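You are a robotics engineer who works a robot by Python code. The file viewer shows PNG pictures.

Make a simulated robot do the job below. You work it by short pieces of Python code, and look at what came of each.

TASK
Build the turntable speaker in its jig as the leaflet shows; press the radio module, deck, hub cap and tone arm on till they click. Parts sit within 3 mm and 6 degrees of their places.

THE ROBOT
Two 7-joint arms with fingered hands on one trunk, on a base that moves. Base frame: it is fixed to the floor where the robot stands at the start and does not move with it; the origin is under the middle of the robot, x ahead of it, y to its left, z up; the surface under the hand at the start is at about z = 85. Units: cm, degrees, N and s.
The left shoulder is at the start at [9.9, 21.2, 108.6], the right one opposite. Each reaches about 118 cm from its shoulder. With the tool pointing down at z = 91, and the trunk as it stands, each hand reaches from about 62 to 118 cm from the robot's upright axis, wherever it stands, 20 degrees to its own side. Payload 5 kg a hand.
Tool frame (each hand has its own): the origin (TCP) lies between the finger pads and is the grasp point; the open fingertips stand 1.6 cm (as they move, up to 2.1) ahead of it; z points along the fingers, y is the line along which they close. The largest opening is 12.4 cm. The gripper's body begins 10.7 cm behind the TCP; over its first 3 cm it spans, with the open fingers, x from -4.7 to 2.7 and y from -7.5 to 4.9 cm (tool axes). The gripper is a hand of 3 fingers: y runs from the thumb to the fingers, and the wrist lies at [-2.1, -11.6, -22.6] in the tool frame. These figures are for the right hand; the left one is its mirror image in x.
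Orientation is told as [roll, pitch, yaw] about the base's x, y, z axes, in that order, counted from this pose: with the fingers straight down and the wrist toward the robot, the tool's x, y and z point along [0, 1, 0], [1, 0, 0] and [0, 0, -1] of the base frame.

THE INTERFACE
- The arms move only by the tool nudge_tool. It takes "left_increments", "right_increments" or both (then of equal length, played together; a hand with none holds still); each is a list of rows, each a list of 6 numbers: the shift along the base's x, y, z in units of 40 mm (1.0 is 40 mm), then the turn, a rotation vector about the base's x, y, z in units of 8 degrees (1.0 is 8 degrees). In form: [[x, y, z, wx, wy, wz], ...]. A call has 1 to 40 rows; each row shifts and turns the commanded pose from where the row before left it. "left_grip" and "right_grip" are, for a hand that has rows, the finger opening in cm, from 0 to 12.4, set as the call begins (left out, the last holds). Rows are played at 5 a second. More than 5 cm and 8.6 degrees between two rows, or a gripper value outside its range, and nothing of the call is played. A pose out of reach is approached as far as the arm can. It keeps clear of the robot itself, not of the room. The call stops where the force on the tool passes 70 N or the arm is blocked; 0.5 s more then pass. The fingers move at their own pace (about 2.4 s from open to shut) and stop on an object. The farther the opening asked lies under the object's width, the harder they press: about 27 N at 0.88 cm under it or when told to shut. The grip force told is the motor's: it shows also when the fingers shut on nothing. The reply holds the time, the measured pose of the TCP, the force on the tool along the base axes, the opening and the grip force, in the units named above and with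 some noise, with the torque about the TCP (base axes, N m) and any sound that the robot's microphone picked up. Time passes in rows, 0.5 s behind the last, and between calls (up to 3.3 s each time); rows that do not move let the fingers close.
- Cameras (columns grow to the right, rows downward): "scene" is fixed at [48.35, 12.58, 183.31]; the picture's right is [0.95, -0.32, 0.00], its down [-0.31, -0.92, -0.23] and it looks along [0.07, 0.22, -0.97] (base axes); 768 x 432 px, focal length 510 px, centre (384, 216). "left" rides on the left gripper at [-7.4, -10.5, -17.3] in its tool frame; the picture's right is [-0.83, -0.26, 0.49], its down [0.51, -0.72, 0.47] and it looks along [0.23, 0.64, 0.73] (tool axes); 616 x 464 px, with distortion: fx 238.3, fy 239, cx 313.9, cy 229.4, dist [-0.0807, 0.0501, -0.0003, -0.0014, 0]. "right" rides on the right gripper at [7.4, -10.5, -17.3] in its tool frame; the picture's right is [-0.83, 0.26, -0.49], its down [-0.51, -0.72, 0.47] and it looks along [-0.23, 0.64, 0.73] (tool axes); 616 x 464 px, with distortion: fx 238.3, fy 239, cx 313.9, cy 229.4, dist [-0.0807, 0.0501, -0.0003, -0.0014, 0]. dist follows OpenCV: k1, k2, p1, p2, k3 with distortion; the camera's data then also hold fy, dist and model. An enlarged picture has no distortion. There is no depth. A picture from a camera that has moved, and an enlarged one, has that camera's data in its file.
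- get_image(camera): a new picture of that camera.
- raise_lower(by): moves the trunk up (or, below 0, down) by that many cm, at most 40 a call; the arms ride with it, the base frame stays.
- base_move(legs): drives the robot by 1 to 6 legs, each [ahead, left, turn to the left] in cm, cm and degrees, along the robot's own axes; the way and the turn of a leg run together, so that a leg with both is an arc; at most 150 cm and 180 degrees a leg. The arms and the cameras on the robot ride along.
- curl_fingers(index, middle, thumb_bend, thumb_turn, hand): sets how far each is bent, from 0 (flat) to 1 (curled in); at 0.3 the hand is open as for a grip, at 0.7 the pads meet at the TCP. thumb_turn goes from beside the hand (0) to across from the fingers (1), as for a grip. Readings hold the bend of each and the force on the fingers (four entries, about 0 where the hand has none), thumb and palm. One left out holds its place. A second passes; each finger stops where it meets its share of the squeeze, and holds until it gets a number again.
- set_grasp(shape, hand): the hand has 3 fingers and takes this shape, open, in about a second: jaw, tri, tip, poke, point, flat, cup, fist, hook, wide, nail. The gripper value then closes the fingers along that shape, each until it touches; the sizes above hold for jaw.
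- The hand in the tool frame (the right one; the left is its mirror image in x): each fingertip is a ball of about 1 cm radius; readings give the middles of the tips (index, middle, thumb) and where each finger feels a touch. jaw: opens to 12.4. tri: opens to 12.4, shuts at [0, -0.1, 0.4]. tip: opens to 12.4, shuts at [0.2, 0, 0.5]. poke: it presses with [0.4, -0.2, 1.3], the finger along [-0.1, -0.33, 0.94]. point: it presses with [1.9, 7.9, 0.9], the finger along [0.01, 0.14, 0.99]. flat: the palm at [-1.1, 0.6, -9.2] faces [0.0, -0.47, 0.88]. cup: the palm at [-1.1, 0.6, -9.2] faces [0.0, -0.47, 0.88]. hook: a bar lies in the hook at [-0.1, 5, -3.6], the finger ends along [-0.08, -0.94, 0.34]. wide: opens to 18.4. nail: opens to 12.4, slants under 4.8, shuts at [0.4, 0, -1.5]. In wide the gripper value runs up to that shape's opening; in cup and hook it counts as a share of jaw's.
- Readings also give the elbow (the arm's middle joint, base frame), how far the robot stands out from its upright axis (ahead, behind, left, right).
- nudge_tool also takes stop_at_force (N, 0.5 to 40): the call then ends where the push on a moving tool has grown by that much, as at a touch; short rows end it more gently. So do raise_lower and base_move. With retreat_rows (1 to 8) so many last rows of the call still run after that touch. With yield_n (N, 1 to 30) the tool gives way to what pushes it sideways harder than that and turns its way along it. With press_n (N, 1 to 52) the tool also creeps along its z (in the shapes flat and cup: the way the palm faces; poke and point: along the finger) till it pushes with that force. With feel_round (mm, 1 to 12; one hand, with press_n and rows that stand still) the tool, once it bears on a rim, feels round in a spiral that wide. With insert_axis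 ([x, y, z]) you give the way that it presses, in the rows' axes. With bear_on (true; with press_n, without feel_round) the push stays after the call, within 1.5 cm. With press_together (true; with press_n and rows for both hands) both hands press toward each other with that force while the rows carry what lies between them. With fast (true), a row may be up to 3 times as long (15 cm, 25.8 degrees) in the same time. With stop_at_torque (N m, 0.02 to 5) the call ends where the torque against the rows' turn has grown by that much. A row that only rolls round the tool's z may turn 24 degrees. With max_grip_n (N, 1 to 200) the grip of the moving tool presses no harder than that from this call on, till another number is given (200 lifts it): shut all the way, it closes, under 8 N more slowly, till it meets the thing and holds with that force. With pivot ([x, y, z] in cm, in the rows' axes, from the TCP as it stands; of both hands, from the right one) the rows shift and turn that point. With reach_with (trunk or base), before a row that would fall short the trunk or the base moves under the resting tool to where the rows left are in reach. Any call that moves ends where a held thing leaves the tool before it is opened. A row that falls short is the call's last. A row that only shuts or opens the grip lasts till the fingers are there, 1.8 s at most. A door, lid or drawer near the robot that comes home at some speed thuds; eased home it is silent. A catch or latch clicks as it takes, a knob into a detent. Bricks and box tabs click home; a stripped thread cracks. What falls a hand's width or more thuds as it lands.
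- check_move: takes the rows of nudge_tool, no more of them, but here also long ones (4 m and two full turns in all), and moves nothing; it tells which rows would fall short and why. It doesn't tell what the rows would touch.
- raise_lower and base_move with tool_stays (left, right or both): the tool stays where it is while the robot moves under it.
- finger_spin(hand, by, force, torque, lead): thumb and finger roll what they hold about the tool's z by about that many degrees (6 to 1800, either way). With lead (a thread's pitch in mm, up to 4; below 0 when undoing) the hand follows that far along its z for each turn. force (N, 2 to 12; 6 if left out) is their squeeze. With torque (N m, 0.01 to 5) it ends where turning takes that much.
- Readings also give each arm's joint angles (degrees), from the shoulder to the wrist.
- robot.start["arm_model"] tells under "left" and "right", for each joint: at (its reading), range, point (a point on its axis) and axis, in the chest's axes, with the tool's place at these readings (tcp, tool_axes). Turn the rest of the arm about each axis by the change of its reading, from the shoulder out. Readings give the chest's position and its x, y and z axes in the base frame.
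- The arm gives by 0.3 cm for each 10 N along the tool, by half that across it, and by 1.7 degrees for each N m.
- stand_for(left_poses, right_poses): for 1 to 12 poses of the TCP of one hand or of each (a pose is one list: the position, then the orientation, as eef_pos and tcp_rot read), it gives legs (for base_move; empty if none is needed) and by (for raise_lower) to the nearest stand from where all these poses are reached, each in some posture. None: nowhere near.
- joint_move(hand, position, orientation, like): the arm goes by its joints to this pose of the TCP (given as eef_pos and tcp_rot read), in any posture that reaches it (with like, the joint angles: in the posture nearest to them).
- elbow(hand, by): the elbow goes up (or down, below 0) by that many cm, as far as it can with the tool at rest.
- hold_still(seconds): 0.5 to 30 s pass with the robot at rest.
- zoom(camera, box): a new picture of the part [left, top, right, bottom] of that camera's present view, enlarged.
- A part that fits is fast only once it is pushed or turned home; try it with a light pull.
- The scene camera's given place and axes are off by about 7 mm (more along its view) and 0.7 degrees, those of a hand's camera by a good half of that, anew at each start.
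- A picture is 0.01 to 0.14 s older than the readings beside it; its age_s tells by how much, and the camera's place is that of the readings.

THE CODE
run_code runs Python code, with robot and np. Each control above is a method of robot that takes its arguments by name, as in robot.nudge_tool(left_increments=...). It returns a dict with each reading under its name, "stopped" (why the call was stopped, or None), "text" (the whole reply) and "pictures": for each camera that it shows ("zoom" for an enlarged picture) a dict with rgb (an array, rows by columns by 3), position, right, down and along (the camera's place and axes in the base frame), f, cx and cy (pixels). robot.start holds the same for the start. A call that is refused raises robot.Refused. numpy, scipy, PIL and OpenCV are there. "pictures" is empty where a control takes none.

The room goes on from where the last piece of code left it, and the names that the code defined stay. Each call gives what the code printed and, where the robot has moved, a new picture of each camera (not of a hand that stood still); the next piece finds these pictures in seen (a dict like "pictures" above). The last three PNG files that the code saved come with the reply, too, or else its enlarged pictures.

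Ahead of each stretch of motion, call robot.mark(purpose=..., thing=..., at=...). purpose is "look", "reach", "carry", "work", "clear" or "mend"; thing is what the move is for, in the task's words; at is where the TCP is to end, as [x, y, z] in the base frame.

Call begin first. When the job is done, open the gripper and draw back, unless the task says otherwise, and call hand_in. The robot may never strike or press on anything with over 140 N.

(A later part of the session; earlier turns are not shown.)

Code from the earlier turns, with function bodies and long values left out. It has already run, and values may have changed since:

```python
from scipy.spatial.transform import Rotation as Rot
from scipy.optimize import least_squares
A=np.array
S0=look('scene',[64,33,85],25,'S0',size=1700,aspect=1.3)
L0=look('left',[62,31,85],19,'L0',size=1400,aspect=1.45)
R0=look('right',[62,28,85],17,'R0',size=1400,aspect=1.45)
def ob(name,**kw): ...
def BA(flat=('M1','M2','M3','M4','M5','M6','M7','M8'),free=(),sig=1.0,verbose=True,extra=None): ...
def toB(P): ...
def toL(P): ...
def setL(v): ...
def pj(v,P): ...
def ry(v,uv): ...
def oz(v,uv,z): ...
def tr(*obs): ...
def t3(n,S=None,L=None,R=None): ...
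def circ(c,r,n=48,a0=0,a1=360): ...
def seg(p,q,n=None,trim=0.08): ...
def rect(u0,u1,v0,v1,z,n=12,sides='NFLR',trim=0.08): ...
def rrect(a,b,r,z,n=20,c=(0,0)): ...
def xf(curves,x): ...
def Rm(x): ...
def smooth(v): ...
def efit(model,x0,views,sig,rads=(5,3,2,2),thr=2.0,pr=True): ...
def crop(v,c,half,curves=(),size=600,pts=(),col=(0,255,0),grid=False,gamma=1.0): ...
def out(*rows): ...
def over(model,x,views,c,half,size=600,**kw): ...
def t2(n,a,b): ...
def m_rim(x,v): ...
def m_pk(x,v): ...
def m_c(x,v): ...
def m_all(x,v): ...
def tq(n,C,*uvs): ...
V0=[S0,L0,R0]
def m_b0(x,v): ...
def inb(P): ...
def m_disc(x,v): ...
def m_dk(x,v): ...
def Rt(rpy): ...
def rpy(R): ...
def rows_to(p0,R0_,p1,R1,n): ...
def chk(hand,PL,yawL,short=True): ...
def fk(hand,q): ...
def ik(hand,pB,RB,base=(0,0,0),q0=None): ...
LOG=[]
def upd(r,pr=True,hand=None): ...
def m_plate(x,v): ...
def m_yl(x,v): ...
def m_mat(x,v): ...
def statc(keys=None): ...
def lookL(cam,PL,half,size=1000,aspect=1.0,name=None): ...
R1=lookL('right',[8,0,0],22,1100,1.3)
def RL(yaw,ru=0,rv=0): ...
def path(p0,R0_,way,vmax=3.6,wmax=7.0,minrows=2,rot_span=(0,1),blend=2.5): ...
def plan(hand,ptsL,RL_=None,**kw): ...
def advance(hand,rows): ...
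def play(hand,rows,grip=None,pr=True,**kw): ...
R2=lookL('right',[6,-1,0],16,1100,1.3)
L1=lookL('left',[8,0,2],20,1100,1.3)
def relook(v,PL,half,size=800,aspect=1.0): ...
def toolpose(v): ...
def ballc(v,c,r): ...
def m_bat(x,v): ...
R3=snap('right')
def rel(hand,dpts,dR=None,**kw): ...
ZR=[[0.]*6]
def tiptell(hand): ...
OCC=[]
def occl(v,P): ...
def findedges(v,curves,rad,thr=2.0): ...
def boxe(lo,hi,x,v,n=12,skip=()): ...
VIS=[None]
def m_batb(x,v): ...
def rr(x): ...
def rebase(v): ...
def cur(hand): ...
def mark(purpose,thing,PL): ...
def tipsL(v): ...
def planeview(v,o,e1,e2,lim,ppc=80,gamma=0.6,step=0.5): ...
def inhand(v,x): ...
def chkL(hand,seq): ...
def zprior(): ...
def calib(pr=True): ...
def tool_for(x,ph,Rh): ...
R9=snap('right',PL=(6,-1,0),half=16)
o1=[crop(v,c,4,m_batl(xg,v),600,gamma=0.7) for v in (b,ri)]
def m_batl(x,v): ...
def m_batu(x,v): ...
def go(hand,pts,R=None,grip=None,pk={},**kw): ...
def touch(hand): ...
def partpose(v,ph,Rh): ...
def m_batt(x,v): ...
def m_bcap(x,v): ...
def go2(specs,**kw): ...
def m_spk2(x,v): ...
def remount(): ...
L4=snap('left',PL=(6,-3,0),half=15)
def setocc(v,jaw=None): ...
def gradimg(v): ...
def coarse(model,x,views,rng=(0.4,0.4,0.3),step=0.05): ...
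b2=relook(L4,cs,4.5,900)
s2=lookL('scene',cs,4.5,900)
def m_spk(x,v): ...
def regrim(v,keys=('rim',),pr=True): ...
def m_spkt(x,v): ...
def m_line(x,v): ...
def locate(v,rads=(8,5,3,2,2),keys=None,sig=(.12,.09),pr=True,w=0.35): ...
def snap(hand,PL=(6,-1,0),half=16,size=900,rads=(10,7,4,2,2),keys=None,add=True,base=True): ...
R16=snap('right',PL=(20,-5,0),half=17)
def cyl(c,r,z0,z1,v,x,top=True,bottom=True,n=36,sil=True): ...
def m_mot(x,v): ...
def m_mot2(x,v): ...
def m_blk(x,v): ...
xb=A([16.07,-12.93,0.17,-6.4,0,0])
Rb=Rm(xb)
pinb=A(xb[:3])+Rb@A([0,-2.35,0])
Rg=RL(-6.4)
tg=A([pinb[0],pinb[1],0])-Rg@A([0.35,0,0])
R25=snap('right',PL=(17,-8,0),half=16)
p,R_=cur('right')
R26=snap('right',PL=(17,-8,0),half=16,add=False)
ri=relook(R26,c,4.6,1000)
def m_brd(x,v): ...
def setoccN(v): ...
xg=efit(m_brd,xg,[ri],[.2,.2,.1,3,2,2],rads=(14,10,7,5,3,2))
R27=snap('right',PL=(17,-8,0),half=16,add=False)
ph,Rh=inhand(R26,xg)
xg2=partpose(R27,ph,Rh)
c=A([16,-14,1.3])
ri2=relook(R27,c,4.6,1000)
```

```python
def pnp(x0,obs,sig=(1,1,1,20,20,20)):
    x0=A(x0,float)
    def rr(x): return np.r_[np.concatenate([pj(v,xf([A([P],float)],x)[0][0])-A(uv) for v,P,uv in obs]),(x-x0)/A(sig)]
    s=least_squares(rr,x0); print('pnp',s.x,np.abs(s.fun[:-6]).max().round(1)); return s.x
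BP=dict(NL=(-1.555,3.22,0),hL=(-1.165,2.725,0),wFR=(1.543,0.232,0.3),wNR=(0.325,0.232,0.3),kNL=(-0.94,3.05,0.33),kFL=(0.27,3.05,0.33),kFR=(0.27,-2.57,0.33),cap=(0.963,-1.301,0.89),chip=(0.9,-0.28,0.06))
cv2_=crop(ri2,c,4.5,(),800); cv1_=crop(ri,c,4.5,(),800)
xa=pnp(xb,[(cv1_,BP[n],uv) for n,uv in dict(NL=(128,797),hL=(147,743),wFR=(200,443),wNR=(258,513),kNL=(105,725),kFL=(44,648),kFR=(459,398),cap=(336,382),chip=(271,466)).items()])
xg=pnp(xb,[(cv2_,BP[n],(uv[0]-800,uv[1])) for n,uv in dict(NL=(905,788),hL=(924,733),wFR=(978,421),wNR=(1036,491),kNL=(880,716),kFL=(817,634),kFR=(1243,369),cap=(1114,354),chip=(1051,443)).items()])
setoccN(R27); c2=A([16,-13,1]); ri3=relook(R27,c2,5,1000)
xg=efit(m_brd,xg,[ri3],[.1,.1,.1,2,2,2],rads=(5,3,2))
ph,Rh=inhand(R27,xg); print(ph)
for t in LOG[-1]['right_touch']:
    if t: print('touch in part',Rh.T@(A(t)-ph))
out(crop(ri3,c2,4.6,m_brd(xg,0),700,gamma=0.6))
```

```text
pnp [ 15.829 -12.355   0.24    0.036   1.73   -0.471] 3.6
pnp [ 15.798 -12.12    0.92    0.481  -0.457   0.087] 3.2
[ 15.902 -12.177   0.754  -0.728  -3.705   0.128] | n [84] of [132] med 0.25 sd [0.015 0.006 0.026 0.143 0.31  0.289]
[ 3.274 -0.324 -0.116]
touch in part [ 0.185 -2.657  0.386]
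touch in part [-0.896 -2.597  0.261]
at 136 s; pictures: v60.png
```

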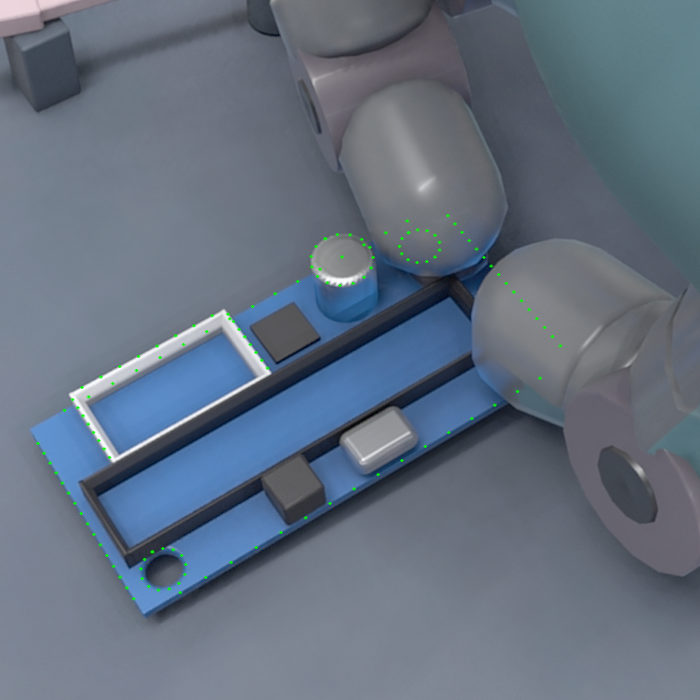

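```python
play('right',rel('right',[[0,0,1.2]],minrows=6)); touch('right')
OCC.clear()
R28=snap('right',PL=(15,-6,0),half=16,add=False); setoccN(R28)
xg2=partpose(R28,ph,Rh); print(xg2); c2=xg2[:3]+[0,-0.5,0]; ri3=relook(R28,c2,5,1000)
xg2=efit(m_brd,xg2,[ri3],[.1,.1,.1,2,2,2],rads=(8,5,3,2))
ph2,Rh2=inhand(R28,xg2); print(ph2,np.degrees(Rot.from_matrix(Rh2@Rh.T).as_rotvec()))
out(crop(ri3,c2,4.6,m_brd(xg2,0),600,gamma=0.6))
```

```text
right L [ 15.87 -15.68   1.78] rot [-0.2, 0.0, 6.4] F [-1.1, -0.7, -0.1] w 0.27 g 5.1 ff [5.1, 0.0, 0.1, 0.0, 4.9, 0.0] tips [[0.66, 0.93, -1.35], [-1.19, -0.45, -6.76], [0.3, -1.7, -1.57]]
{'t': 137.5}
touch [[0.66, 0.27, -0.61], None, [0.61, -0.99, -0.57]]
right locate [ 0.01 -0.03  0.19  0.05  0.01  0.01] n 343 med 0.19 in 0.91
  tool [ 15.88 -15.65   1.94] [-0.11  0.17 -6.6 ] vis-cmd [ 0.03 -0.18  0.1 ] vis-read [0.01 0.03 0.16]
[ 15.932 -12.359   2.052  -0.684  -3.732   0.171]
[ 15.934 -12.361   2.025  -0.7    -4.331   0.158] | n [83] of [132] med 0.33 sd [0.015 0.006 0.027 0.163 0.365 0.32 ]
[ 3.273 -0.322 -0.089] [-0.082 -0.593  0.017]
at 137 s; pictures: scene, right, v61.png
```

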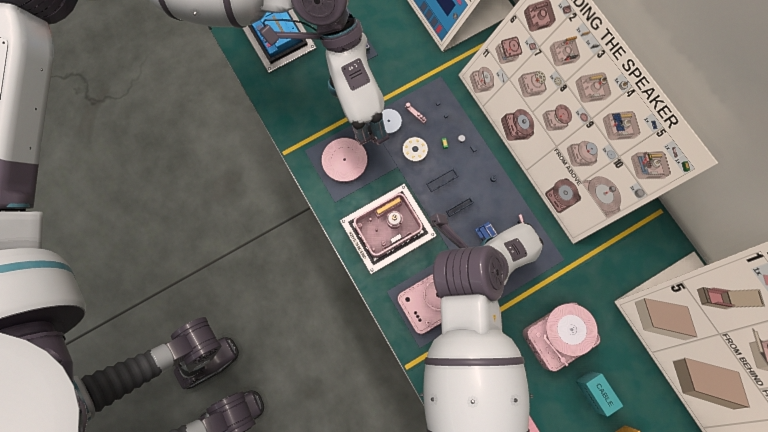

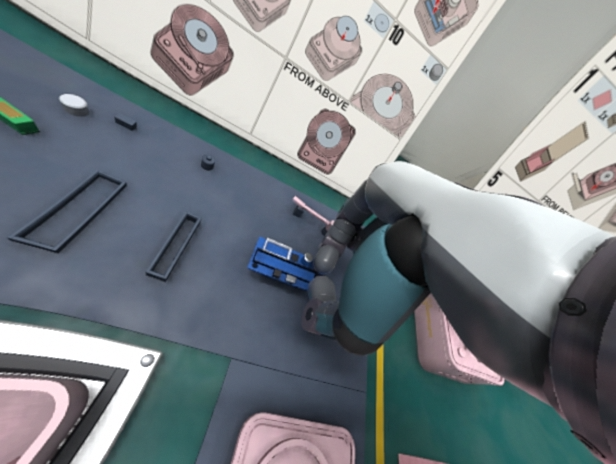

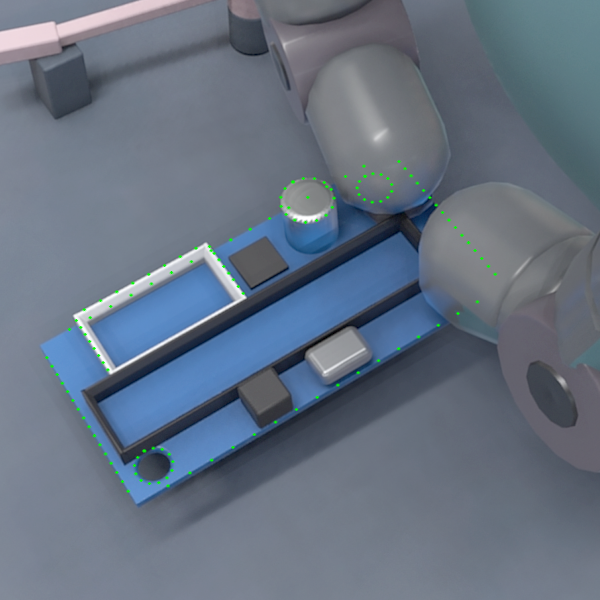

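```python
ph,Rh=ph2,Rh2
OCC.clear()
def m_pin(x,v): return [circ(x[:3],x[3],24)]
pR=efit(m_pin,[-2.467,-2.48,3.0,0.45],[S0,L0,R1,b2,s2,R0],.05,rads=(3,2,2))
pL=efit(m_pin,[-4.73,2.81,3.0,0.45],[S0,R2,R3,R9],.05,rads=(3,2,2),thr=1.2)
tg,Rg=tool_for([-3.5,0.10,5.1,0,-4.3,0],ph,Rh); print(tg,rpy(Rg))
p,_=cur('right')
go('right',[[p[0]-0.5,p[1],7.2],[0,-5,7.2],[tg[0],tg[1],6.8],tg],Rg,pk=dict(vmax=1.5,blend=2)); touch('right')
R29=snap('right',PL=(0,0,0),half=14); setoccN(R29)
L7=snap('left',PL=(3,-2,0),half=16,add=False)
xg=partpose(R29,ph,Rh); print(xg); c=xg[:3]+[0,0,-0.5]
ri=relook(R29,c,4.8,1000); b=relook(L7,c,4.8,800)
xg=efit(m_brd,xg,[ri,b],[.1,.1,.1,2,3,2],rads=(8,5,3,2))
out([crop(v,c,4.5,m_brd(xg,0)+m_pin(pR,0)+m_pin(pL,0),800,gamma=0.7) for v in (ri,b)])
```

```text
[-2.47  -2.512  2.999  0.44 ] | n [24, 24, 24, 18, 23, 24] of [24, 24, 24, 24, 24, 24] med 0.37 sd [0.003 0.003 0.007 0.003]
[-4.756  2.835  2.996  0.45 ] | n [23, 22, 24, 24] of [24, 24, 24, 24] med 0.33 sd [0.012 0.019 0.023 0.006]
[-3.517 -3.188  5.015] [-0.071  0.069 -5.899]
right L [-3.47 -3.21  4.93] rot [0.1, -0.2, 7.5] F [-0.5, -0.5, 0.2] w 0.25 g 4.5 ff [4.7, 0.0, 0.0, 0.1, 4.9, 0.1] tips [[0.66, 0.93, -1.35], [-1.19, -0.45, -6.76], [0.3, -1.7, -1.57]]
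{'t': 143.0}
touch [[0.72, 0.16, -0.58], None, [0.6, -1.06, -0.49]]
right locate [-0.02 -0.05  0.04  0.09 -0.03  0.01] n 616 med 0.17 in 0.85
  tool [-3.55 -3.24  4.96] [ 0.09 -0.11 -5.6 ] vis-cmd [-0.03 -0.05 -0.06] vis-read [-0.08 -0.03  0.03]
left locate [ 0.02 -0.16  0.08 -0.02 -0.02  0.02] n 526 med 0.26 in 0.82
  tool [ 3.95 17.06 12.92] [ -0.14  -0.08 -90.25] vis-cmd [ 0.01  0.01 -0.01] vis-read [ 0.13 -0.19 -0.04]
[-3.551  0.049  5.049  0.29  -4.155 -0.215]
[-3.581  0.071  5.014  1.04  -1.495  1.087] | n [48, 69] of [132, 132] med 0.55 sd [0.003 0.004 0.008 0.09  0.177 0.351]
at 143 s; pictures: scene, right, v62.png
```

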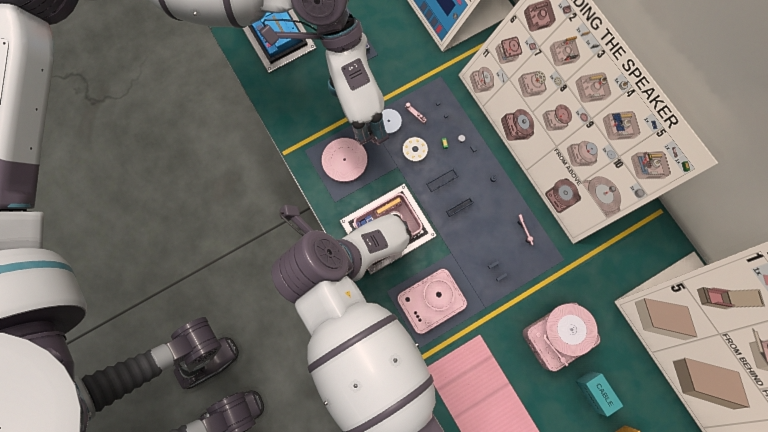

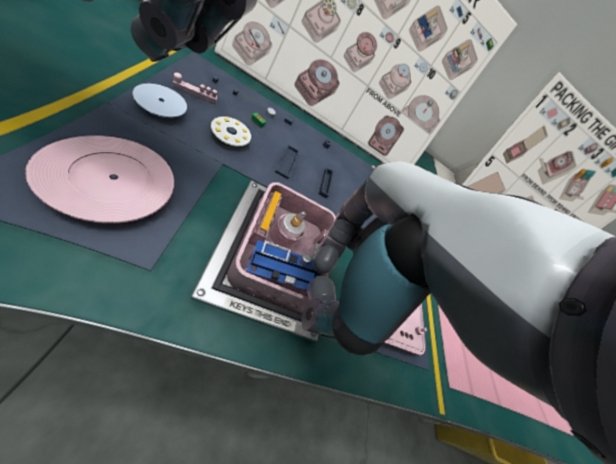

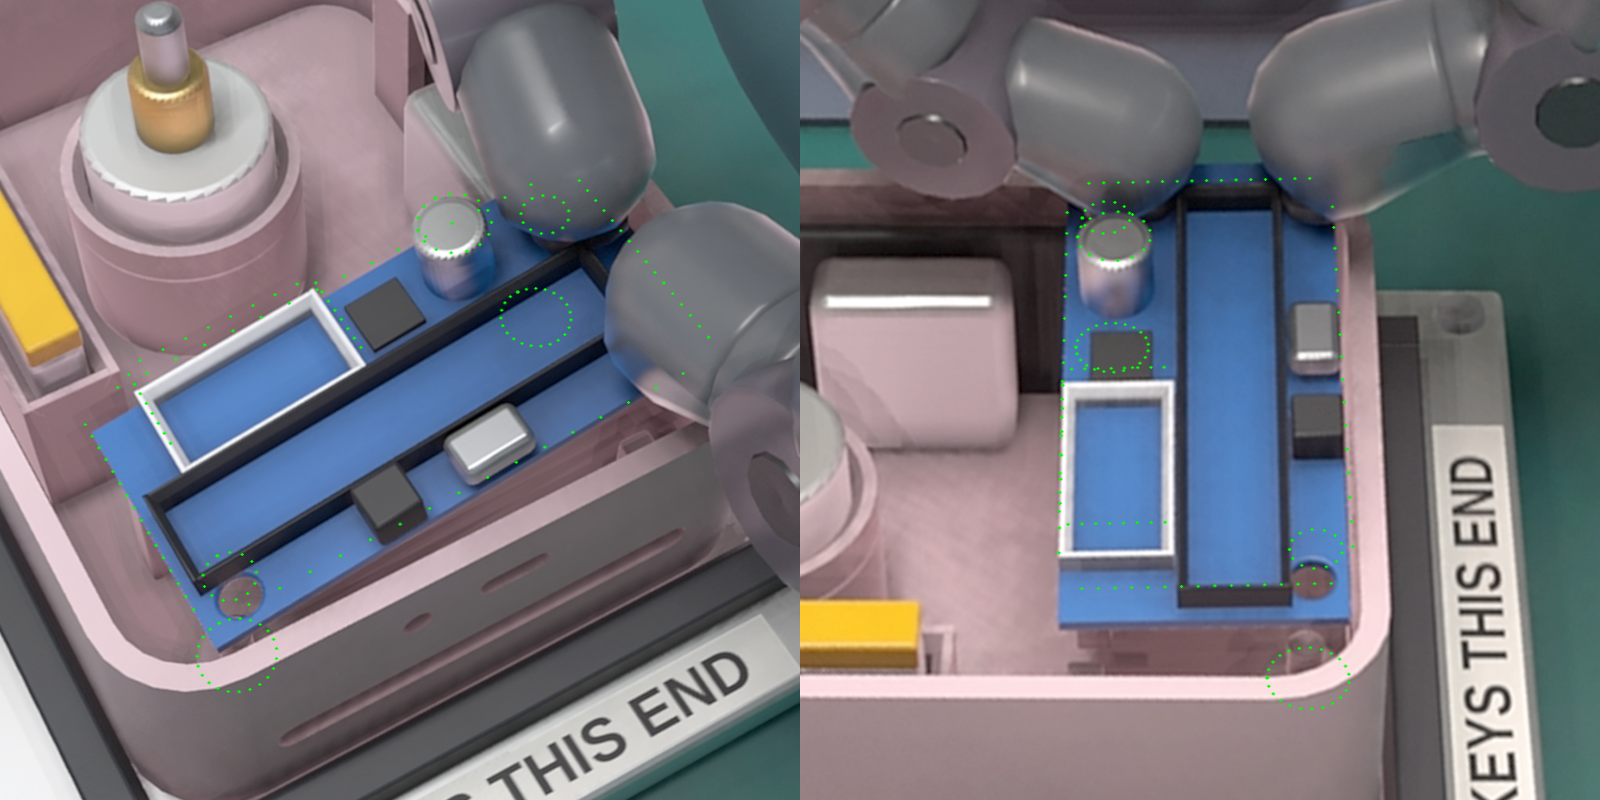

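```python
BP.update(FL=(1.555,3.22,0),wFL=(1.543,2.573,0.3),wNL=(0.325,2.573,0.3),kNR=(-0.94,-2.57,0.33))
c1=crop(ri,c,4.5,(),800); c2_=crop(b,c,4.5,(),800)
xg=pnp(xg,[(c1,BP[n],uv) for n,uv in dict(NL=(219,648),FL=(92,432),hL=(240,597),wFR=(313,290),wNR=(366,366),wFL=(135,392),wNL=(184,470),kNL=(202,581),kFL=(145,497),kFR=(577,247),cap=(449,227),chip=(385,313)).items()]+
 [(c2_,BP[n],(uv[0]-800,uv[1])) for n,uv in dict(FL=(1058,622),NL=(1350,620),hL=(1313,580),wFL=(1059,555),wNL=(1176,555),wFR=(1062,381),wNR=(1175,381),kFL=(1178,591),kNL=(1291,589),cap=(1113,240),chip=(1121,354),kFR=(1177,187),kNR=(1281,183)).items()])
xg=efit(m_brd,xg,[ri,b],[.1,.1,.1,2,3,2],rads=(4,3,2))
def holes(x): return xf([A([[1.096,-2.606,-0.16],[-1.165,2.725,-0.16],[-1.555,3.22,-0.16],[-1.555,-3.22,-0.16]])],x)[0]
print(holes(xg))
out([crop(v,c,4.5,m_brd(xg,0),700,gamma=0.7) for v in (ri,b)])
```

```text
pnp [-3.574  0.012  4.821  0.77  -9.427  0.461] 7.1
[-3.579  0.029  4.83   0.837 -9.324  1.045] | n [85, 97] of [132, 132] med 0.53 sd [0.003 0.003 0.005 0.074 0.095 0.208]
[[-2.445 -2.554  5.071]
 [-4.791  2.677  4.255]
 [-5.188  3.16   4.183]
 [-5.085 -3.194  5.224]]
at 143 s; pictures: v63.png
```

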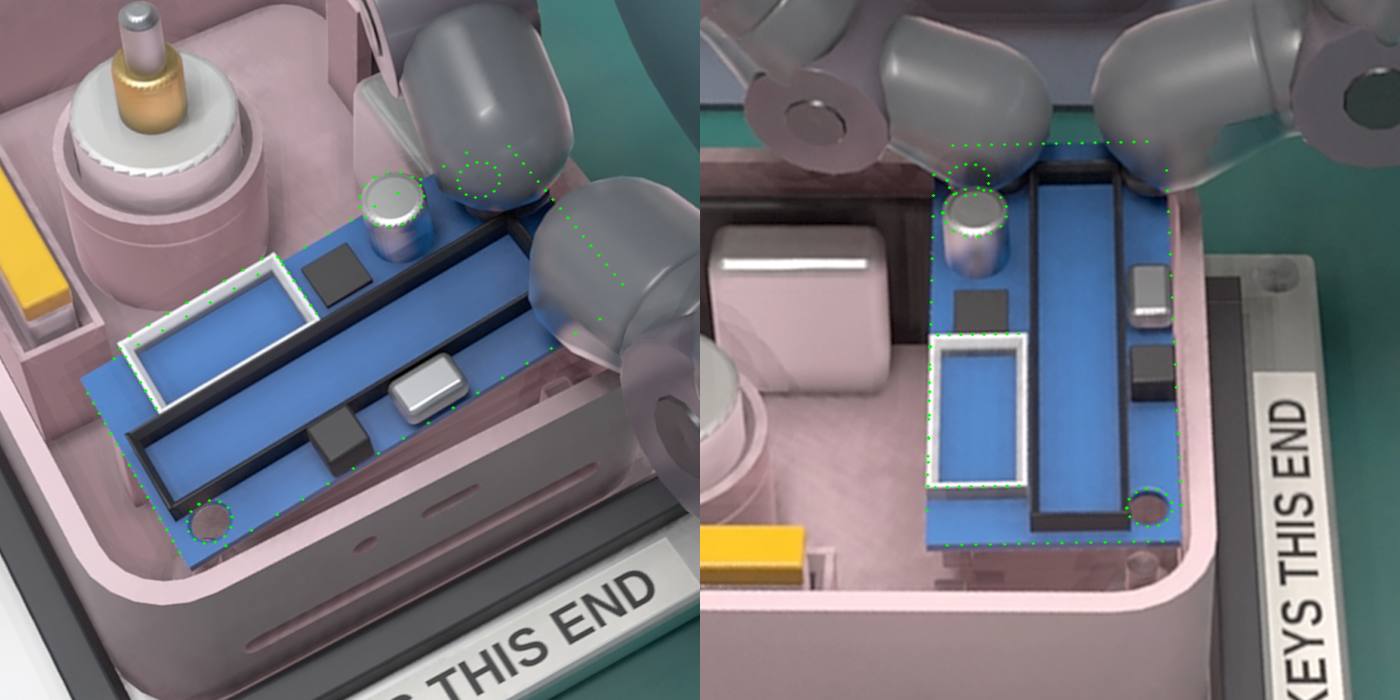

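```python
ph,Rh=inhand(R29,xg)
def brd_target(roll,hz):
    x=A([0,0,0,0,roll,0.]); H=holes(x); mid=(H[0]+H[1])/2
    x[:2]=A([(-2.47-4.745)/2,(-2.51+2.82)/2])-mid[:2]; x[2]=hz-H[1][2]; return x
xt=brd_target(-3.5,3.75); print(xt,holes(xt))
tg,Rg=tool_for(xt,ph,Rh); print(tg,rpy(Rg))
go('right',[tg],Rg,pk=dict(minrows=5)); touch('right')
OCC.clear()
R30=snap('right',PL=(0,0,0),half=14); setoccN(R30)
xg=partpose(R30,ph,Rh); print(xg); c=xg[:3]+[0,0,-0.2]
ri=relook(R30,c,4.8,1000); b=relook(L7,c,4.8,800)
xg=efit(m_brd,xg,[ri,b],[.1,.1,.1,2,3,2],rads=(8,5,3,2)); print(holes(xg))
out([crop(v,c,4.3,m_brd(xg,0),800,gamma=0.7) for v in (ri,b)])
```

```text
[-3.573  0.105  4.076  0.    -3.5    0.   ] [[-2.477 -2.506  4.075]
 [-4.738  2.816  3.75 ]
 [-5.128  3.31   3.72 ]
 [-5.128 -3.118  4.113]]
[-3.588 -3.159  3.87 ] [ 5.994 -0.63  -6.44 ]
right L [-3.39 -3.08  3.71] rot [5.6, -0.5, 6.6] F [1.0, -0.2, 0.8] w 0.22 g 4.8 ff [4.1, 0.1, 0.0, 0.0, 5.6, 0.0] tips [[0.66, 0.93, -1.35], [-1.19, -0.45, -6.76], [0.2, -1.55, -1.56]]
{'t': 144.3}
touch [[0.68, 0.37, -0.53], None, [0.39, -1.18, -0.61]]
right locate [ 0.07 -0.12 -0.    0.06 -0.06  0.14] n 603 med 0.25 in 0.9
  tool [-3.47 -3.24  3.81] [ 5.59 -0.68 -6.48] vis-cmd [ 0.12 -0.08 -0.06] vis-read [-0.07 -0.15  0.1 ]
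[-3.451  0.029  3.993 -0.042 -3.906 -0.005]
[-3.49   0.002  3.973  0.942 -3.686  5.277] | n [77, 98] of [132, 132] med 0.62 sd [0.003 0.004 0.005 0.076 0.089 0.194]
[[-2.363 -2.594  3.875]
 [-4.717  2.695  3.751]
 [-5.115  3.183  3.756]
 [-4.99  -3.243  4.16 ]]
at 144 s; pictures: scene, right, v64.png
```

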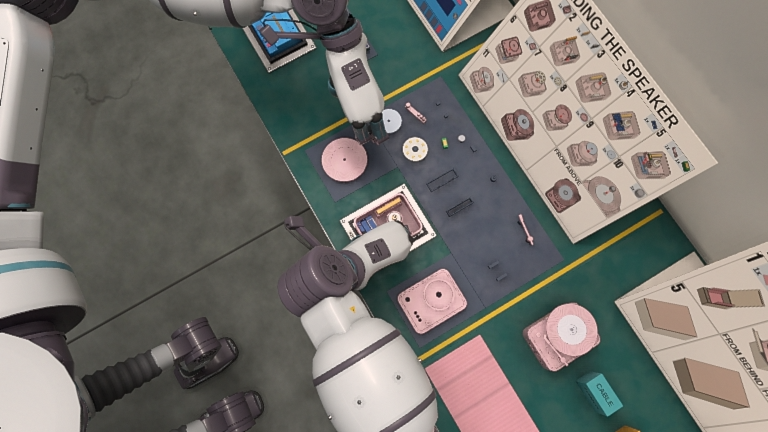

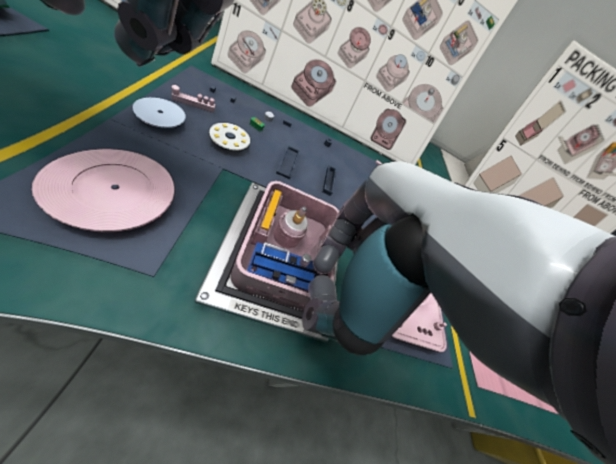

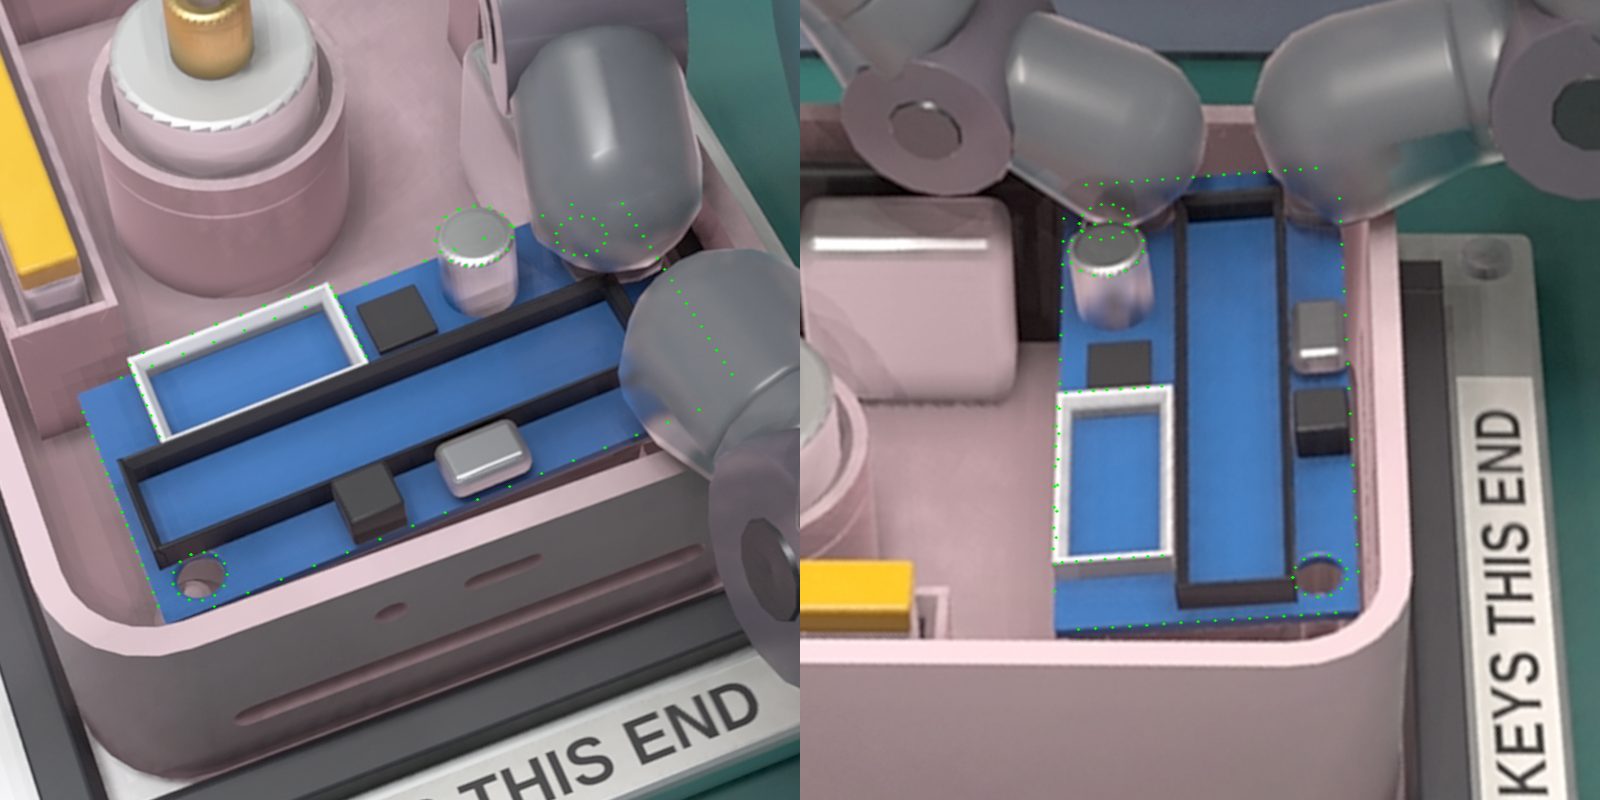

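```python
play('right',rel('right',[[-0.03,0.12,0.0]],minrows=3)); touch('right')
ri=relook(snap('right',PL=(0,0,0),half=14,add=False),c,4.8,1000); b=relook(L7,c,4.8,800)
xg=efit(m_brd,xg+A([-0.03,0.1,0,0,0,0]),[ri,b],[.1,.1,.1,2,3,2],rads=(6,4,3,2)); H=holes(xg); print(H)
err=[H[0,:2]-A([-2.47,-2.51]),H[1,:2]-A([-4.745,2.82])]; print(err)
if max(np.linalg.norm(e) for e in err)<0.13:
    mark('clear','circuit board',[-3,-4,9])
    play('right',ZR*2,grip=1.2)
    ri=relook(snap('right',PL=(0,0,0),half=14,add=False),c,4.8,1000); b=relook(L7,c,4.8,800)
    xg=A([-3.575,0.1,3.16,0,0,0]); xg=efit(m_brd,xg,[ri,b],[.1,.1,.1,2,3,2],rads=(6,4,3,2))
out([crop(v,c,4.3,m_brd(xg,0),800,gamma=0.7) for v in (ri,b)])
```

```text
right L [-3.46 -3.09  3.76] rot [5.6, -0.5, 6.6] F [1.1, 0.4, 1.9] w 0.22 g 5.1 ff [5.0, 0.1, 0.1, 0.0, 7.3, 0.0] tips [[0.66, 0.87, -1.3], [-1.19, -0.45, -6.76], [0.19, -1.56, -1.71]]
{'t': 144.9}
touch [[0.73, 0.32, -0.54], None, [0.33, -1.21, -0.62]]
right locate [-0.03 -0.11  0.09  0.13  0.05  0.01] n 545 med 0.17 in 0.94
  tool [-3.54 -3.18  3.78] [ 5.63 -0.59 -6.56] vis-cmd [-0.04 -0.06 -0.03] vis-read [-0.09 -0.09  0.02]
[-3.574  0.068  3.981  1.466 -2.443  7.804] | n [89, 100] of [132, 132] med 0.52 sd [0.003 0.003 0.005 0.073 0.079 0.132]
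[[-2.437 -2.517  3.774]
 [-4.826  2.756  3.876]
 [-5.226  3.242  3.91 ]
 [-5.045 -3.191  4.161]]
[array([ 0.033, -0.007]), array([-0.081, -0.064])]
right L [-3.46 -3.08  3.79] rot [5.6, -0.5, 6.6] F [0.5, 0.7, 1.7] w 1.41 g 0.1 ff [0.0, 0.0, 0.0, 0.0, 1.7, 0.0] tips [[0.46, 1.44, -1.29], [-1.19, -0.45, -6.76], [0.22, -2.21, -1.72]]
{'t': 146.3}
right locate [-0.01 -0.11  0.1   0.13  0.07  0.01] n 545 med 0.17 in 0.94
  tool [-3.55 -3.16  3.82] [ 5.62 -0.55 -6.54] vis-cmd [-0.    0.02  0.04] vis-read [-0.08 -0.08  0.03]
[-3.58   0.141  3.238  0.2    0.325  0.635] | n [92, 115] of [132, 132] med 0.55 sd [0.002 0.003 0.005 0.061 0.081 0.155]
at 146 s; pictures: scene, right, v65.png
```

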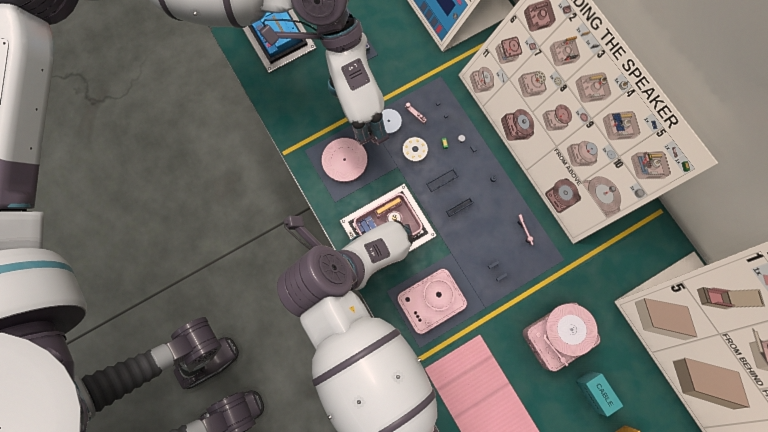

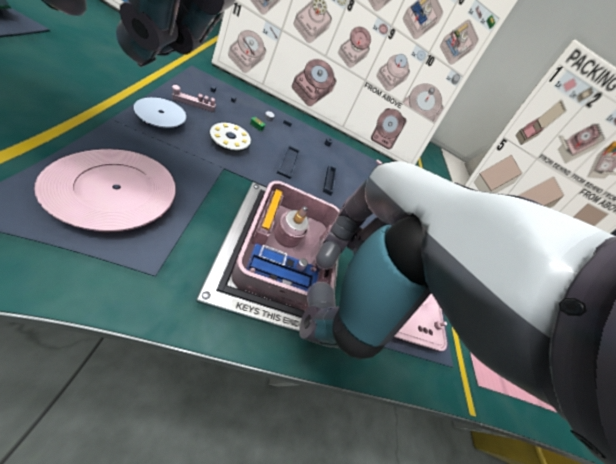

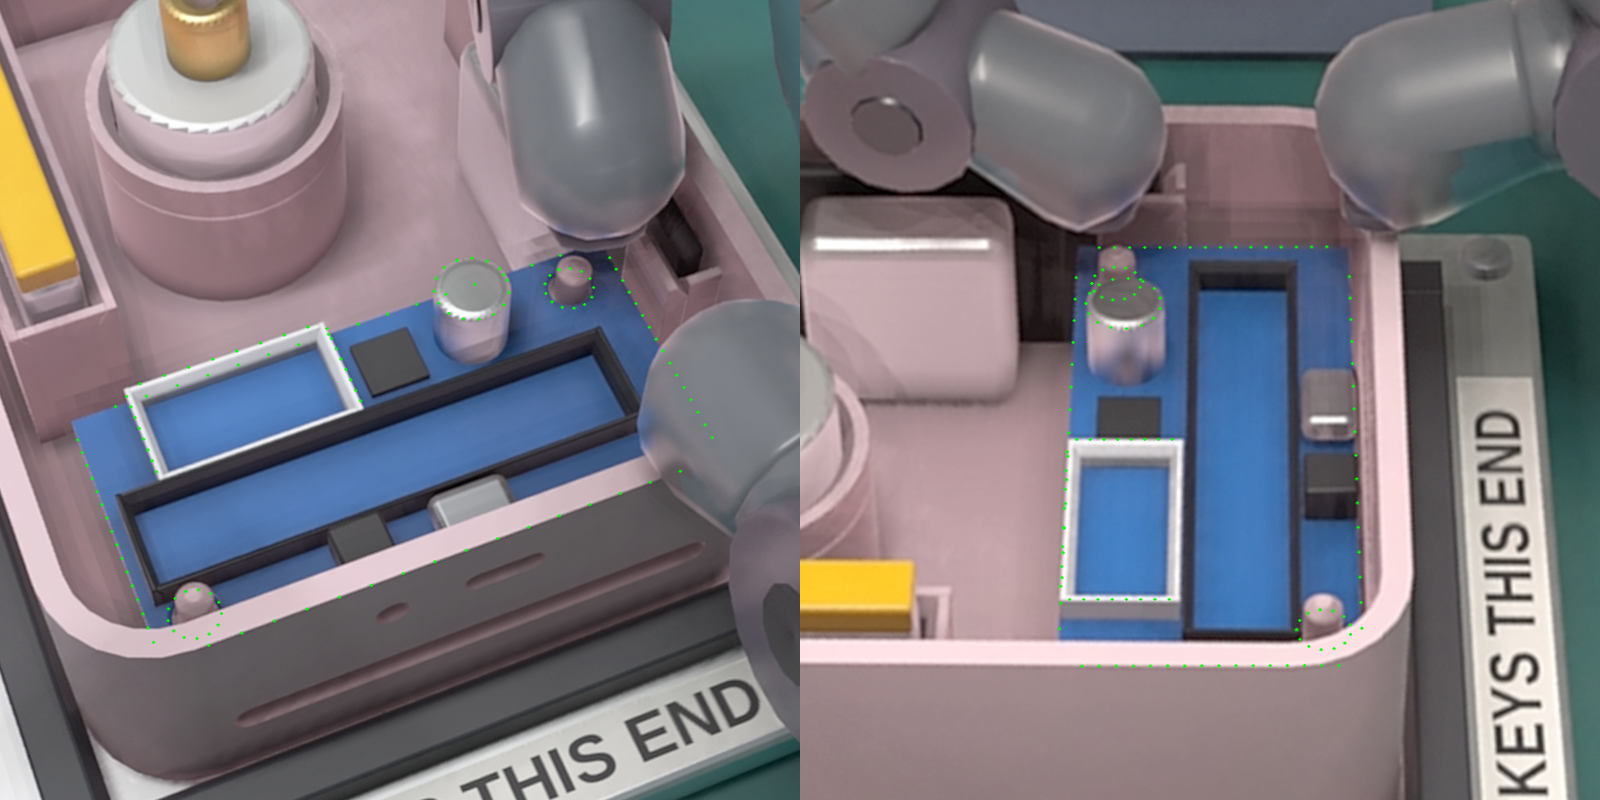

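```python
xbf=xg.copy(); OCC.clear()
R31=snap('right',PL=(0,0,0),half=14,add=False)
def m_rad(x,v): return boxe([-x[6],-x[7],0.02],[x[6],x[7],x[8]],x[:6],v)
xr0=A([19.1,9.4,0,-22,0,0,0.43,1.0,1.1]); VIS[0]=xr0[:6]
xrad=efit(m_rad,xr0,V0+[R1,L1,L4,R16],[.1,.1,.001,3,.001,.001,.05,.05,.05],rads=(4,3,2))
def m_key(x,v):
    o=boxe([-x[6],-x[7],0.02],[x[6],x[7],x[8]],x[:6],v)
    return o+xf([circ([0,x[9],x[11]],0.40,20)]+[circ([0,x[10]-0.77*i,x[11]],0.27,14) for i in range(3)],x[:6])
xk0=A([17.3,17.95,0,16.4,0,0,0.43,2.62,0.9,2.27,-0.65,1.68]); VIS[0]=xk0[:6]
xkey=efit(m_key,xk0,[S0,L0,R1,L4],[.1,.1,.001,3,.001,.001,.05,.05,.05,.05,.05,.05],rads=(4,3,2))
VIS[0]=xrad[:6]; o1=[crop(v,[19.1,9.4,0.5],1.6,m_rad(xrad,v),330) for v in (S0,L0,L4)]
VIS[0]=xkey[:6]; o1+=[crop(v,[17.3,18,0.8],3.1,m_key(xkey,v),330) for v in (S0,L0,L4)]
b=relook(L7,R31['tp']+[0,0,1],5.5,1000)
out(o1,planeview(b,R31['tp']+R31['tR']@A([0.4,0,0]),-R31['tR'][:,1],R31['tR'][:,2],[-6,6,-4,1],110))
```

```text
right locate [-0.01 -0.11  0.11  0.13  0.08  0.01] n 607 med 0.19 in 0.92
  tool [-3.55 -3.16  3.82] [ 5.62 -0.54 -6.54] vis-cmd [-0.   -0.    0.01] vis-read [-0.09 -0.08  0.04]
Traceback (most recent call last):
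  File "code75", line 6, in <module>
    xrad=efit(m_rad,xr0,V0+[R1,L1,L4,R16],[.1,.1,.001,3,.001,.001,.05,.05,.05],rads=(4,3,2))
  File "code12", line 56, in efit
    s=least_squares(res,(x-x0)/sig,loss='cauchy',f_scale=max(0.7,rad/3)); x=x0+s.x*sig
  File "code12", line 54, in res
    q=pj(v,np.vstack(model(xx,v))); r.append((((q-e[0])*e[1]).sum(1))[e[2]])
                                                ~^~~~~
ValueError: operands could not be broadcast together with shapes (78,2) (81,2)
at 146 s; pictures: 2038_zoom.png, 2039_zoom.png, 2040_zoom.png
```

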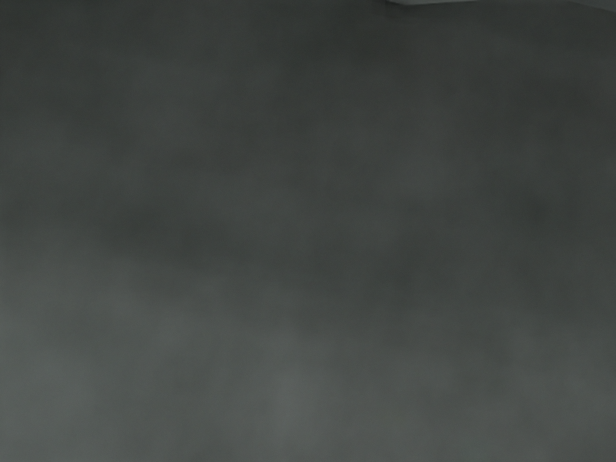

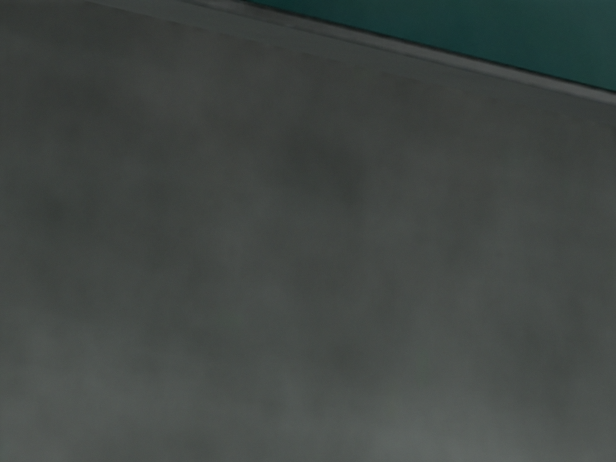

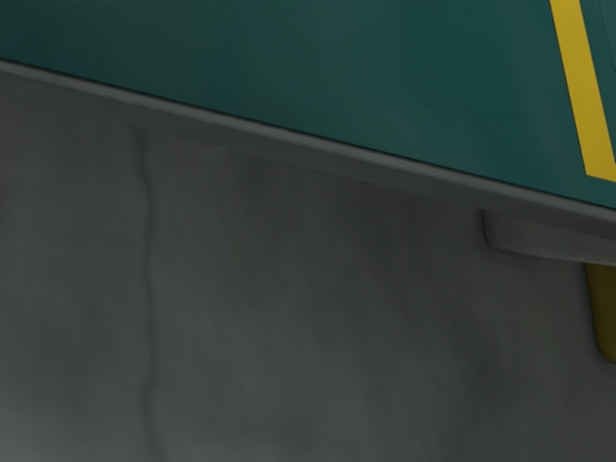

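```python
def boxe(lo,hi,x,v,n=None,skip=()):
    R=Rm(VIS[0]); cam=(v['p']-A(VIS[0][:3]))@R; b=[lo,hi]; o=[]
    vis=lambda a,s:(cam[a]>1.5) if s else (cam[a]<-1.5)
    for a in range(3):
        j,l=[q for q in range(3) if q!=a]
        for sj in (0,1):
            for sl in (0,1):
                if (vis(j,sj) or vis(l,sl)) and not any((j,sj)==s or (l,sl)==s for s in skip):
                    p=np.zeros(3);p[j]=b[sj][j];p[l]=b[sl][l];q=p.copy();p[a]=lo[a];q[a]=hi[a]
                    o.append(seg(p,q,n[a] if n else int(np.clip(4*(hi[a]-lo[a])+4,5,20)),0.12))
    return xf(o,x)
def m_rad(x,v): return boxe([-x[6],-x[7],0.02],[x[6],x[7],x[8]],x[:6],v,n=(7,12,7))
xr0=A([19.1,9.4,0,-22,0,0,0.43,1.0,1.1]); VIS[0]=xr0[:6]
xrad=efit(m_rad,xr0,V0+[R1,L1,R16],[.1,.1,.001,3,.001,.001,.05,.05,.05],rads=(4,3,2))
def m_key(x,v):
    o=boxe([-x[6],-x[7],0.02],[x[6],x[7],x[8]],x[:6],v,n=(6,20,6))
    return o+xf([circ([0,x[9],x[11]],0.40,20)]+[circ([0,x[10]-0.77*i,x[11]],0.27,14) for i in range(3)],x[:6])
xk0=A([17.3,17.95,0,16.4,0,0,0.43,2.62,0.9,2.27,-0.65,1.68]); VIS[0]=xk0[:6]
xkey=efit(m_key,xk0,[S0,L0,R1],[.1,.1,.001,3,.001,.001,.05,.05,.05,.05,.05,.05],rads=(4,3,2))
VIS[0]=xrad[:6]; o1=[crop(v,[19.1,9.4,0.5],1.6,m_rad(xrad,v),330) for v in (S0,L0,R16)]
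VIS[0]=xkey[:6]; o1+=[crop(v,[17.3,18,0.8],3.1,m_key(xkey,v),330) for v in (S0,L0,R1)]
b=relook(L7,R31['tp']+[0,0,1],5.5,1000)
out(o1,planeview(b,R31['tp']+R31['tR']@A([0.4,0,0]),R31['tR'][:,1]*-1,R31['tR'][:,2],[-6,6,-4,1],110))
```

```text
[ 19.052   9.383   0.066 -20.087  -0.      0.      0.439   0.991   1.006] | n [78, 78, 78, 78, 78, 75] of [78, 78, 78, 78, 78, 78] med 0.29 sd [0.005 0.004 0.012 0.247 0.001 0.001 0.003 0.004 0.012]
[17.331 18.008  0.    15.892  0.    -0.     0.451  2.623  0.933  2.279 -0.664  1.745] | n [148, 152, 156] of [158, 158, 158] med 0.34 sd [0.006 0.006 0.001 0.143 0.001 0.001 0.004 0.005 0.01  0.016 0.009 0.013]
at 146 s; pictures: v66.png, v67.png
```

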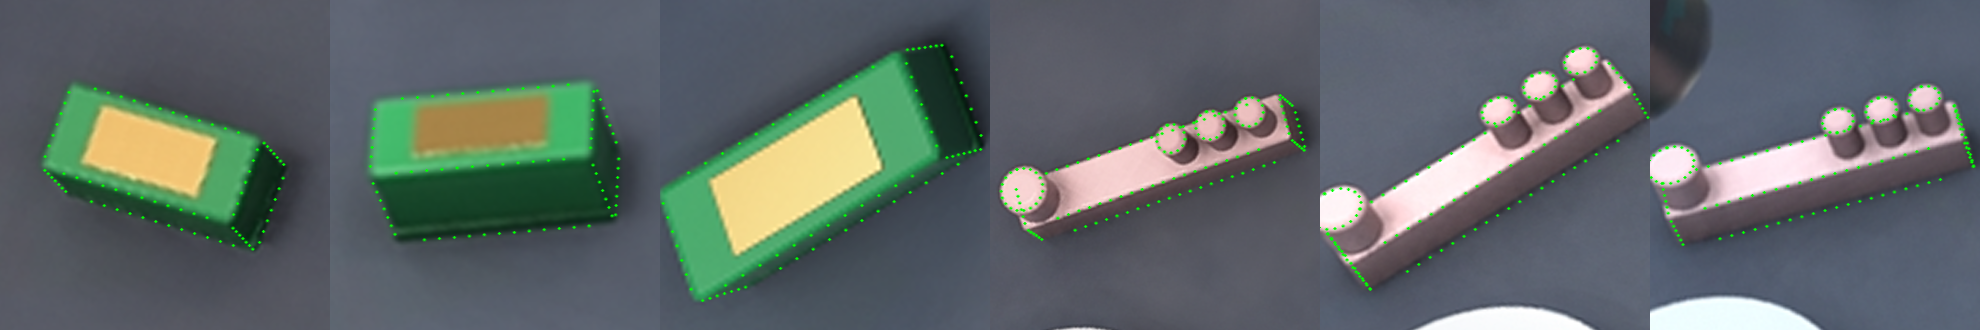

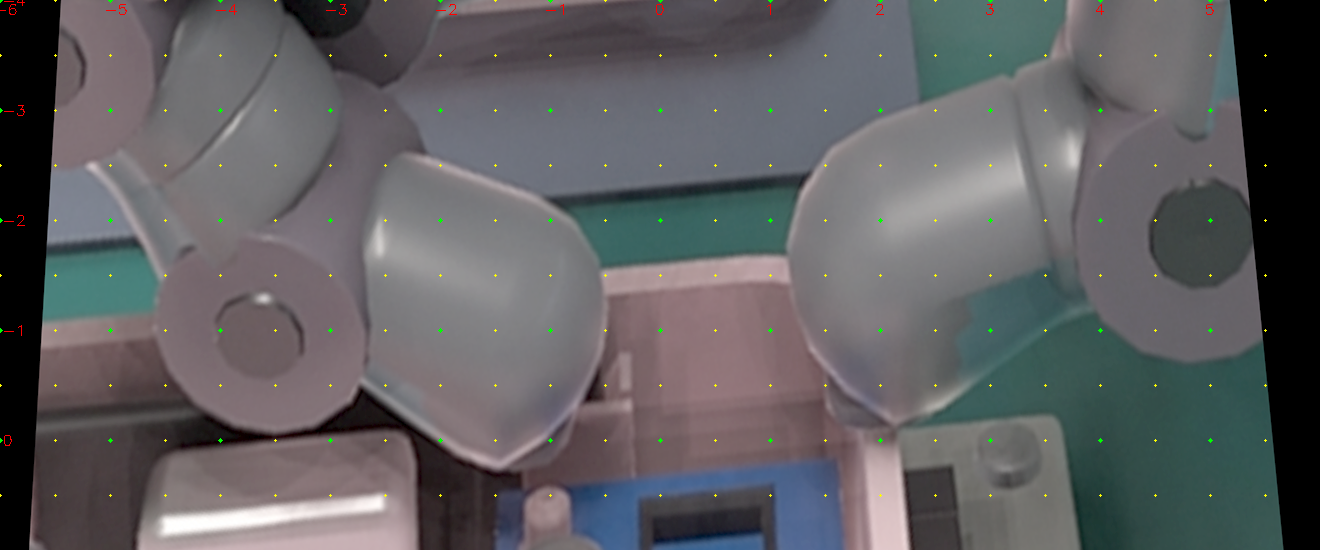

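```python
p,_=cur('right')
go('right',[[p[0],p[1],8.5],[-6,-16,10]],RL(45),pk=dict(vmax=2.6,blend=2,rot_span=(0.25,1)))
xrad=A([19.052,9.383,0.0,-20.1,0,0]); Rb=Rm(xrad)
Rg=RL(-110.1); tg=A([xrad[0],xrad[1],0])-Rg@A([-0.42,-0.05,0])
mark('reach','radio module',tg+[0,0,0.35])
upd(robot.set_grasp(shape='nail',hand='left'),hand='left')
go('left',[tg+[-1,0.5,7],tg+[0,0,2.2]],Rg,grip=2.4,pk=dict(vmax=2.0,blend=2.5,rot_span=(0,0.8)))
OCC.clear()
L8=snap('left',PL=(12,3,0),half=15); print([Rb.T@(t-xrad[:3]) for t in tipsL(L8)])
R32=snap('right',PL=(5,3,0),half=17)
c=L8['tp']+[0,0,0]; li=relook(L8,c,4,800); ri=relook(R32,c,4,700)
def m_rad(x,v): return boxe([-0.44,-0.99,0.05],[0.44,0.99,1.07],x,v,n=(7,12,7))
VIS[0]=xrad
out([crop(v,c,4,m_rad(xrad,v)+[ballc(v,t,1) for t in tipsL(L8)],800,gamma=0.6) for v in (li,ri)])
```

```text
right L [ -5.91 -15.75   9.94] rot [0.1, 0.0, 58.0] F [0.9, 0.7, 0.5] w 1.26 g 0.0 ff [0.0, 0.0, 0.0, 0.0, 0.0, 0.0] tips [[0.53, 1.56, -1.39], [-1.2, -0.37, -5.69], [0.31, -1.67, -1.64]]
{'t': 149.5}
left L [ 3.82 17.25 12.95] rot [-0.2, -0.1, -77.2] F [-0.1, 0.5, -0.2] w 11.12 g 0.0 ff [0.1, 0.1, 0.0, 0.0, 0.0, 0.0] tips [[-0.03, 7.0, 0.31], [1.31, -0.35, -5.49], [0.03, -7.15, 0.19]]
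{'t': 150.4}
Traceback (most recent call last):
  File "code77", line 8, in <module>
    go('left',[tg+[-1,0.5,7],tg+[0,0,2.2]],Rg,grip=2.4,pk=dict(vmax=2.0,blend=2.5,rot_span=(0,0.8)))
    ~~^^^^^^^^^^^^^^^^^^^^^^^^^^^^^^^^^^^^^^^^^^^^^^^^^^^^^^^^^^^^^^^^^^^^^^^^^^^^^^^^^^^^^^^^^^^^^^
  File "code43", line 5, in go
    assert t_.startswith('every'),t_
           ~~~~~~~~~~~~~^^^^^^^^^
AssertionError: left hand would fall short: row 11, 12, 13, 15 (row 11: joint 2 at its end (1 is at the shoulder); short by 1.2 cm and 1.0 degrees; another posture of the arm reaches the last pose; with reach_with the robot looks for a place from which the rows are in reach)
left fingertips at the last pose, as now bent (base frame): [[70.5, 38.0, 87.0], [72.7, 45.1, 92.8], [72.2, 52.0, 87.1]]
at 150 s; pictures: scene, right, left
```

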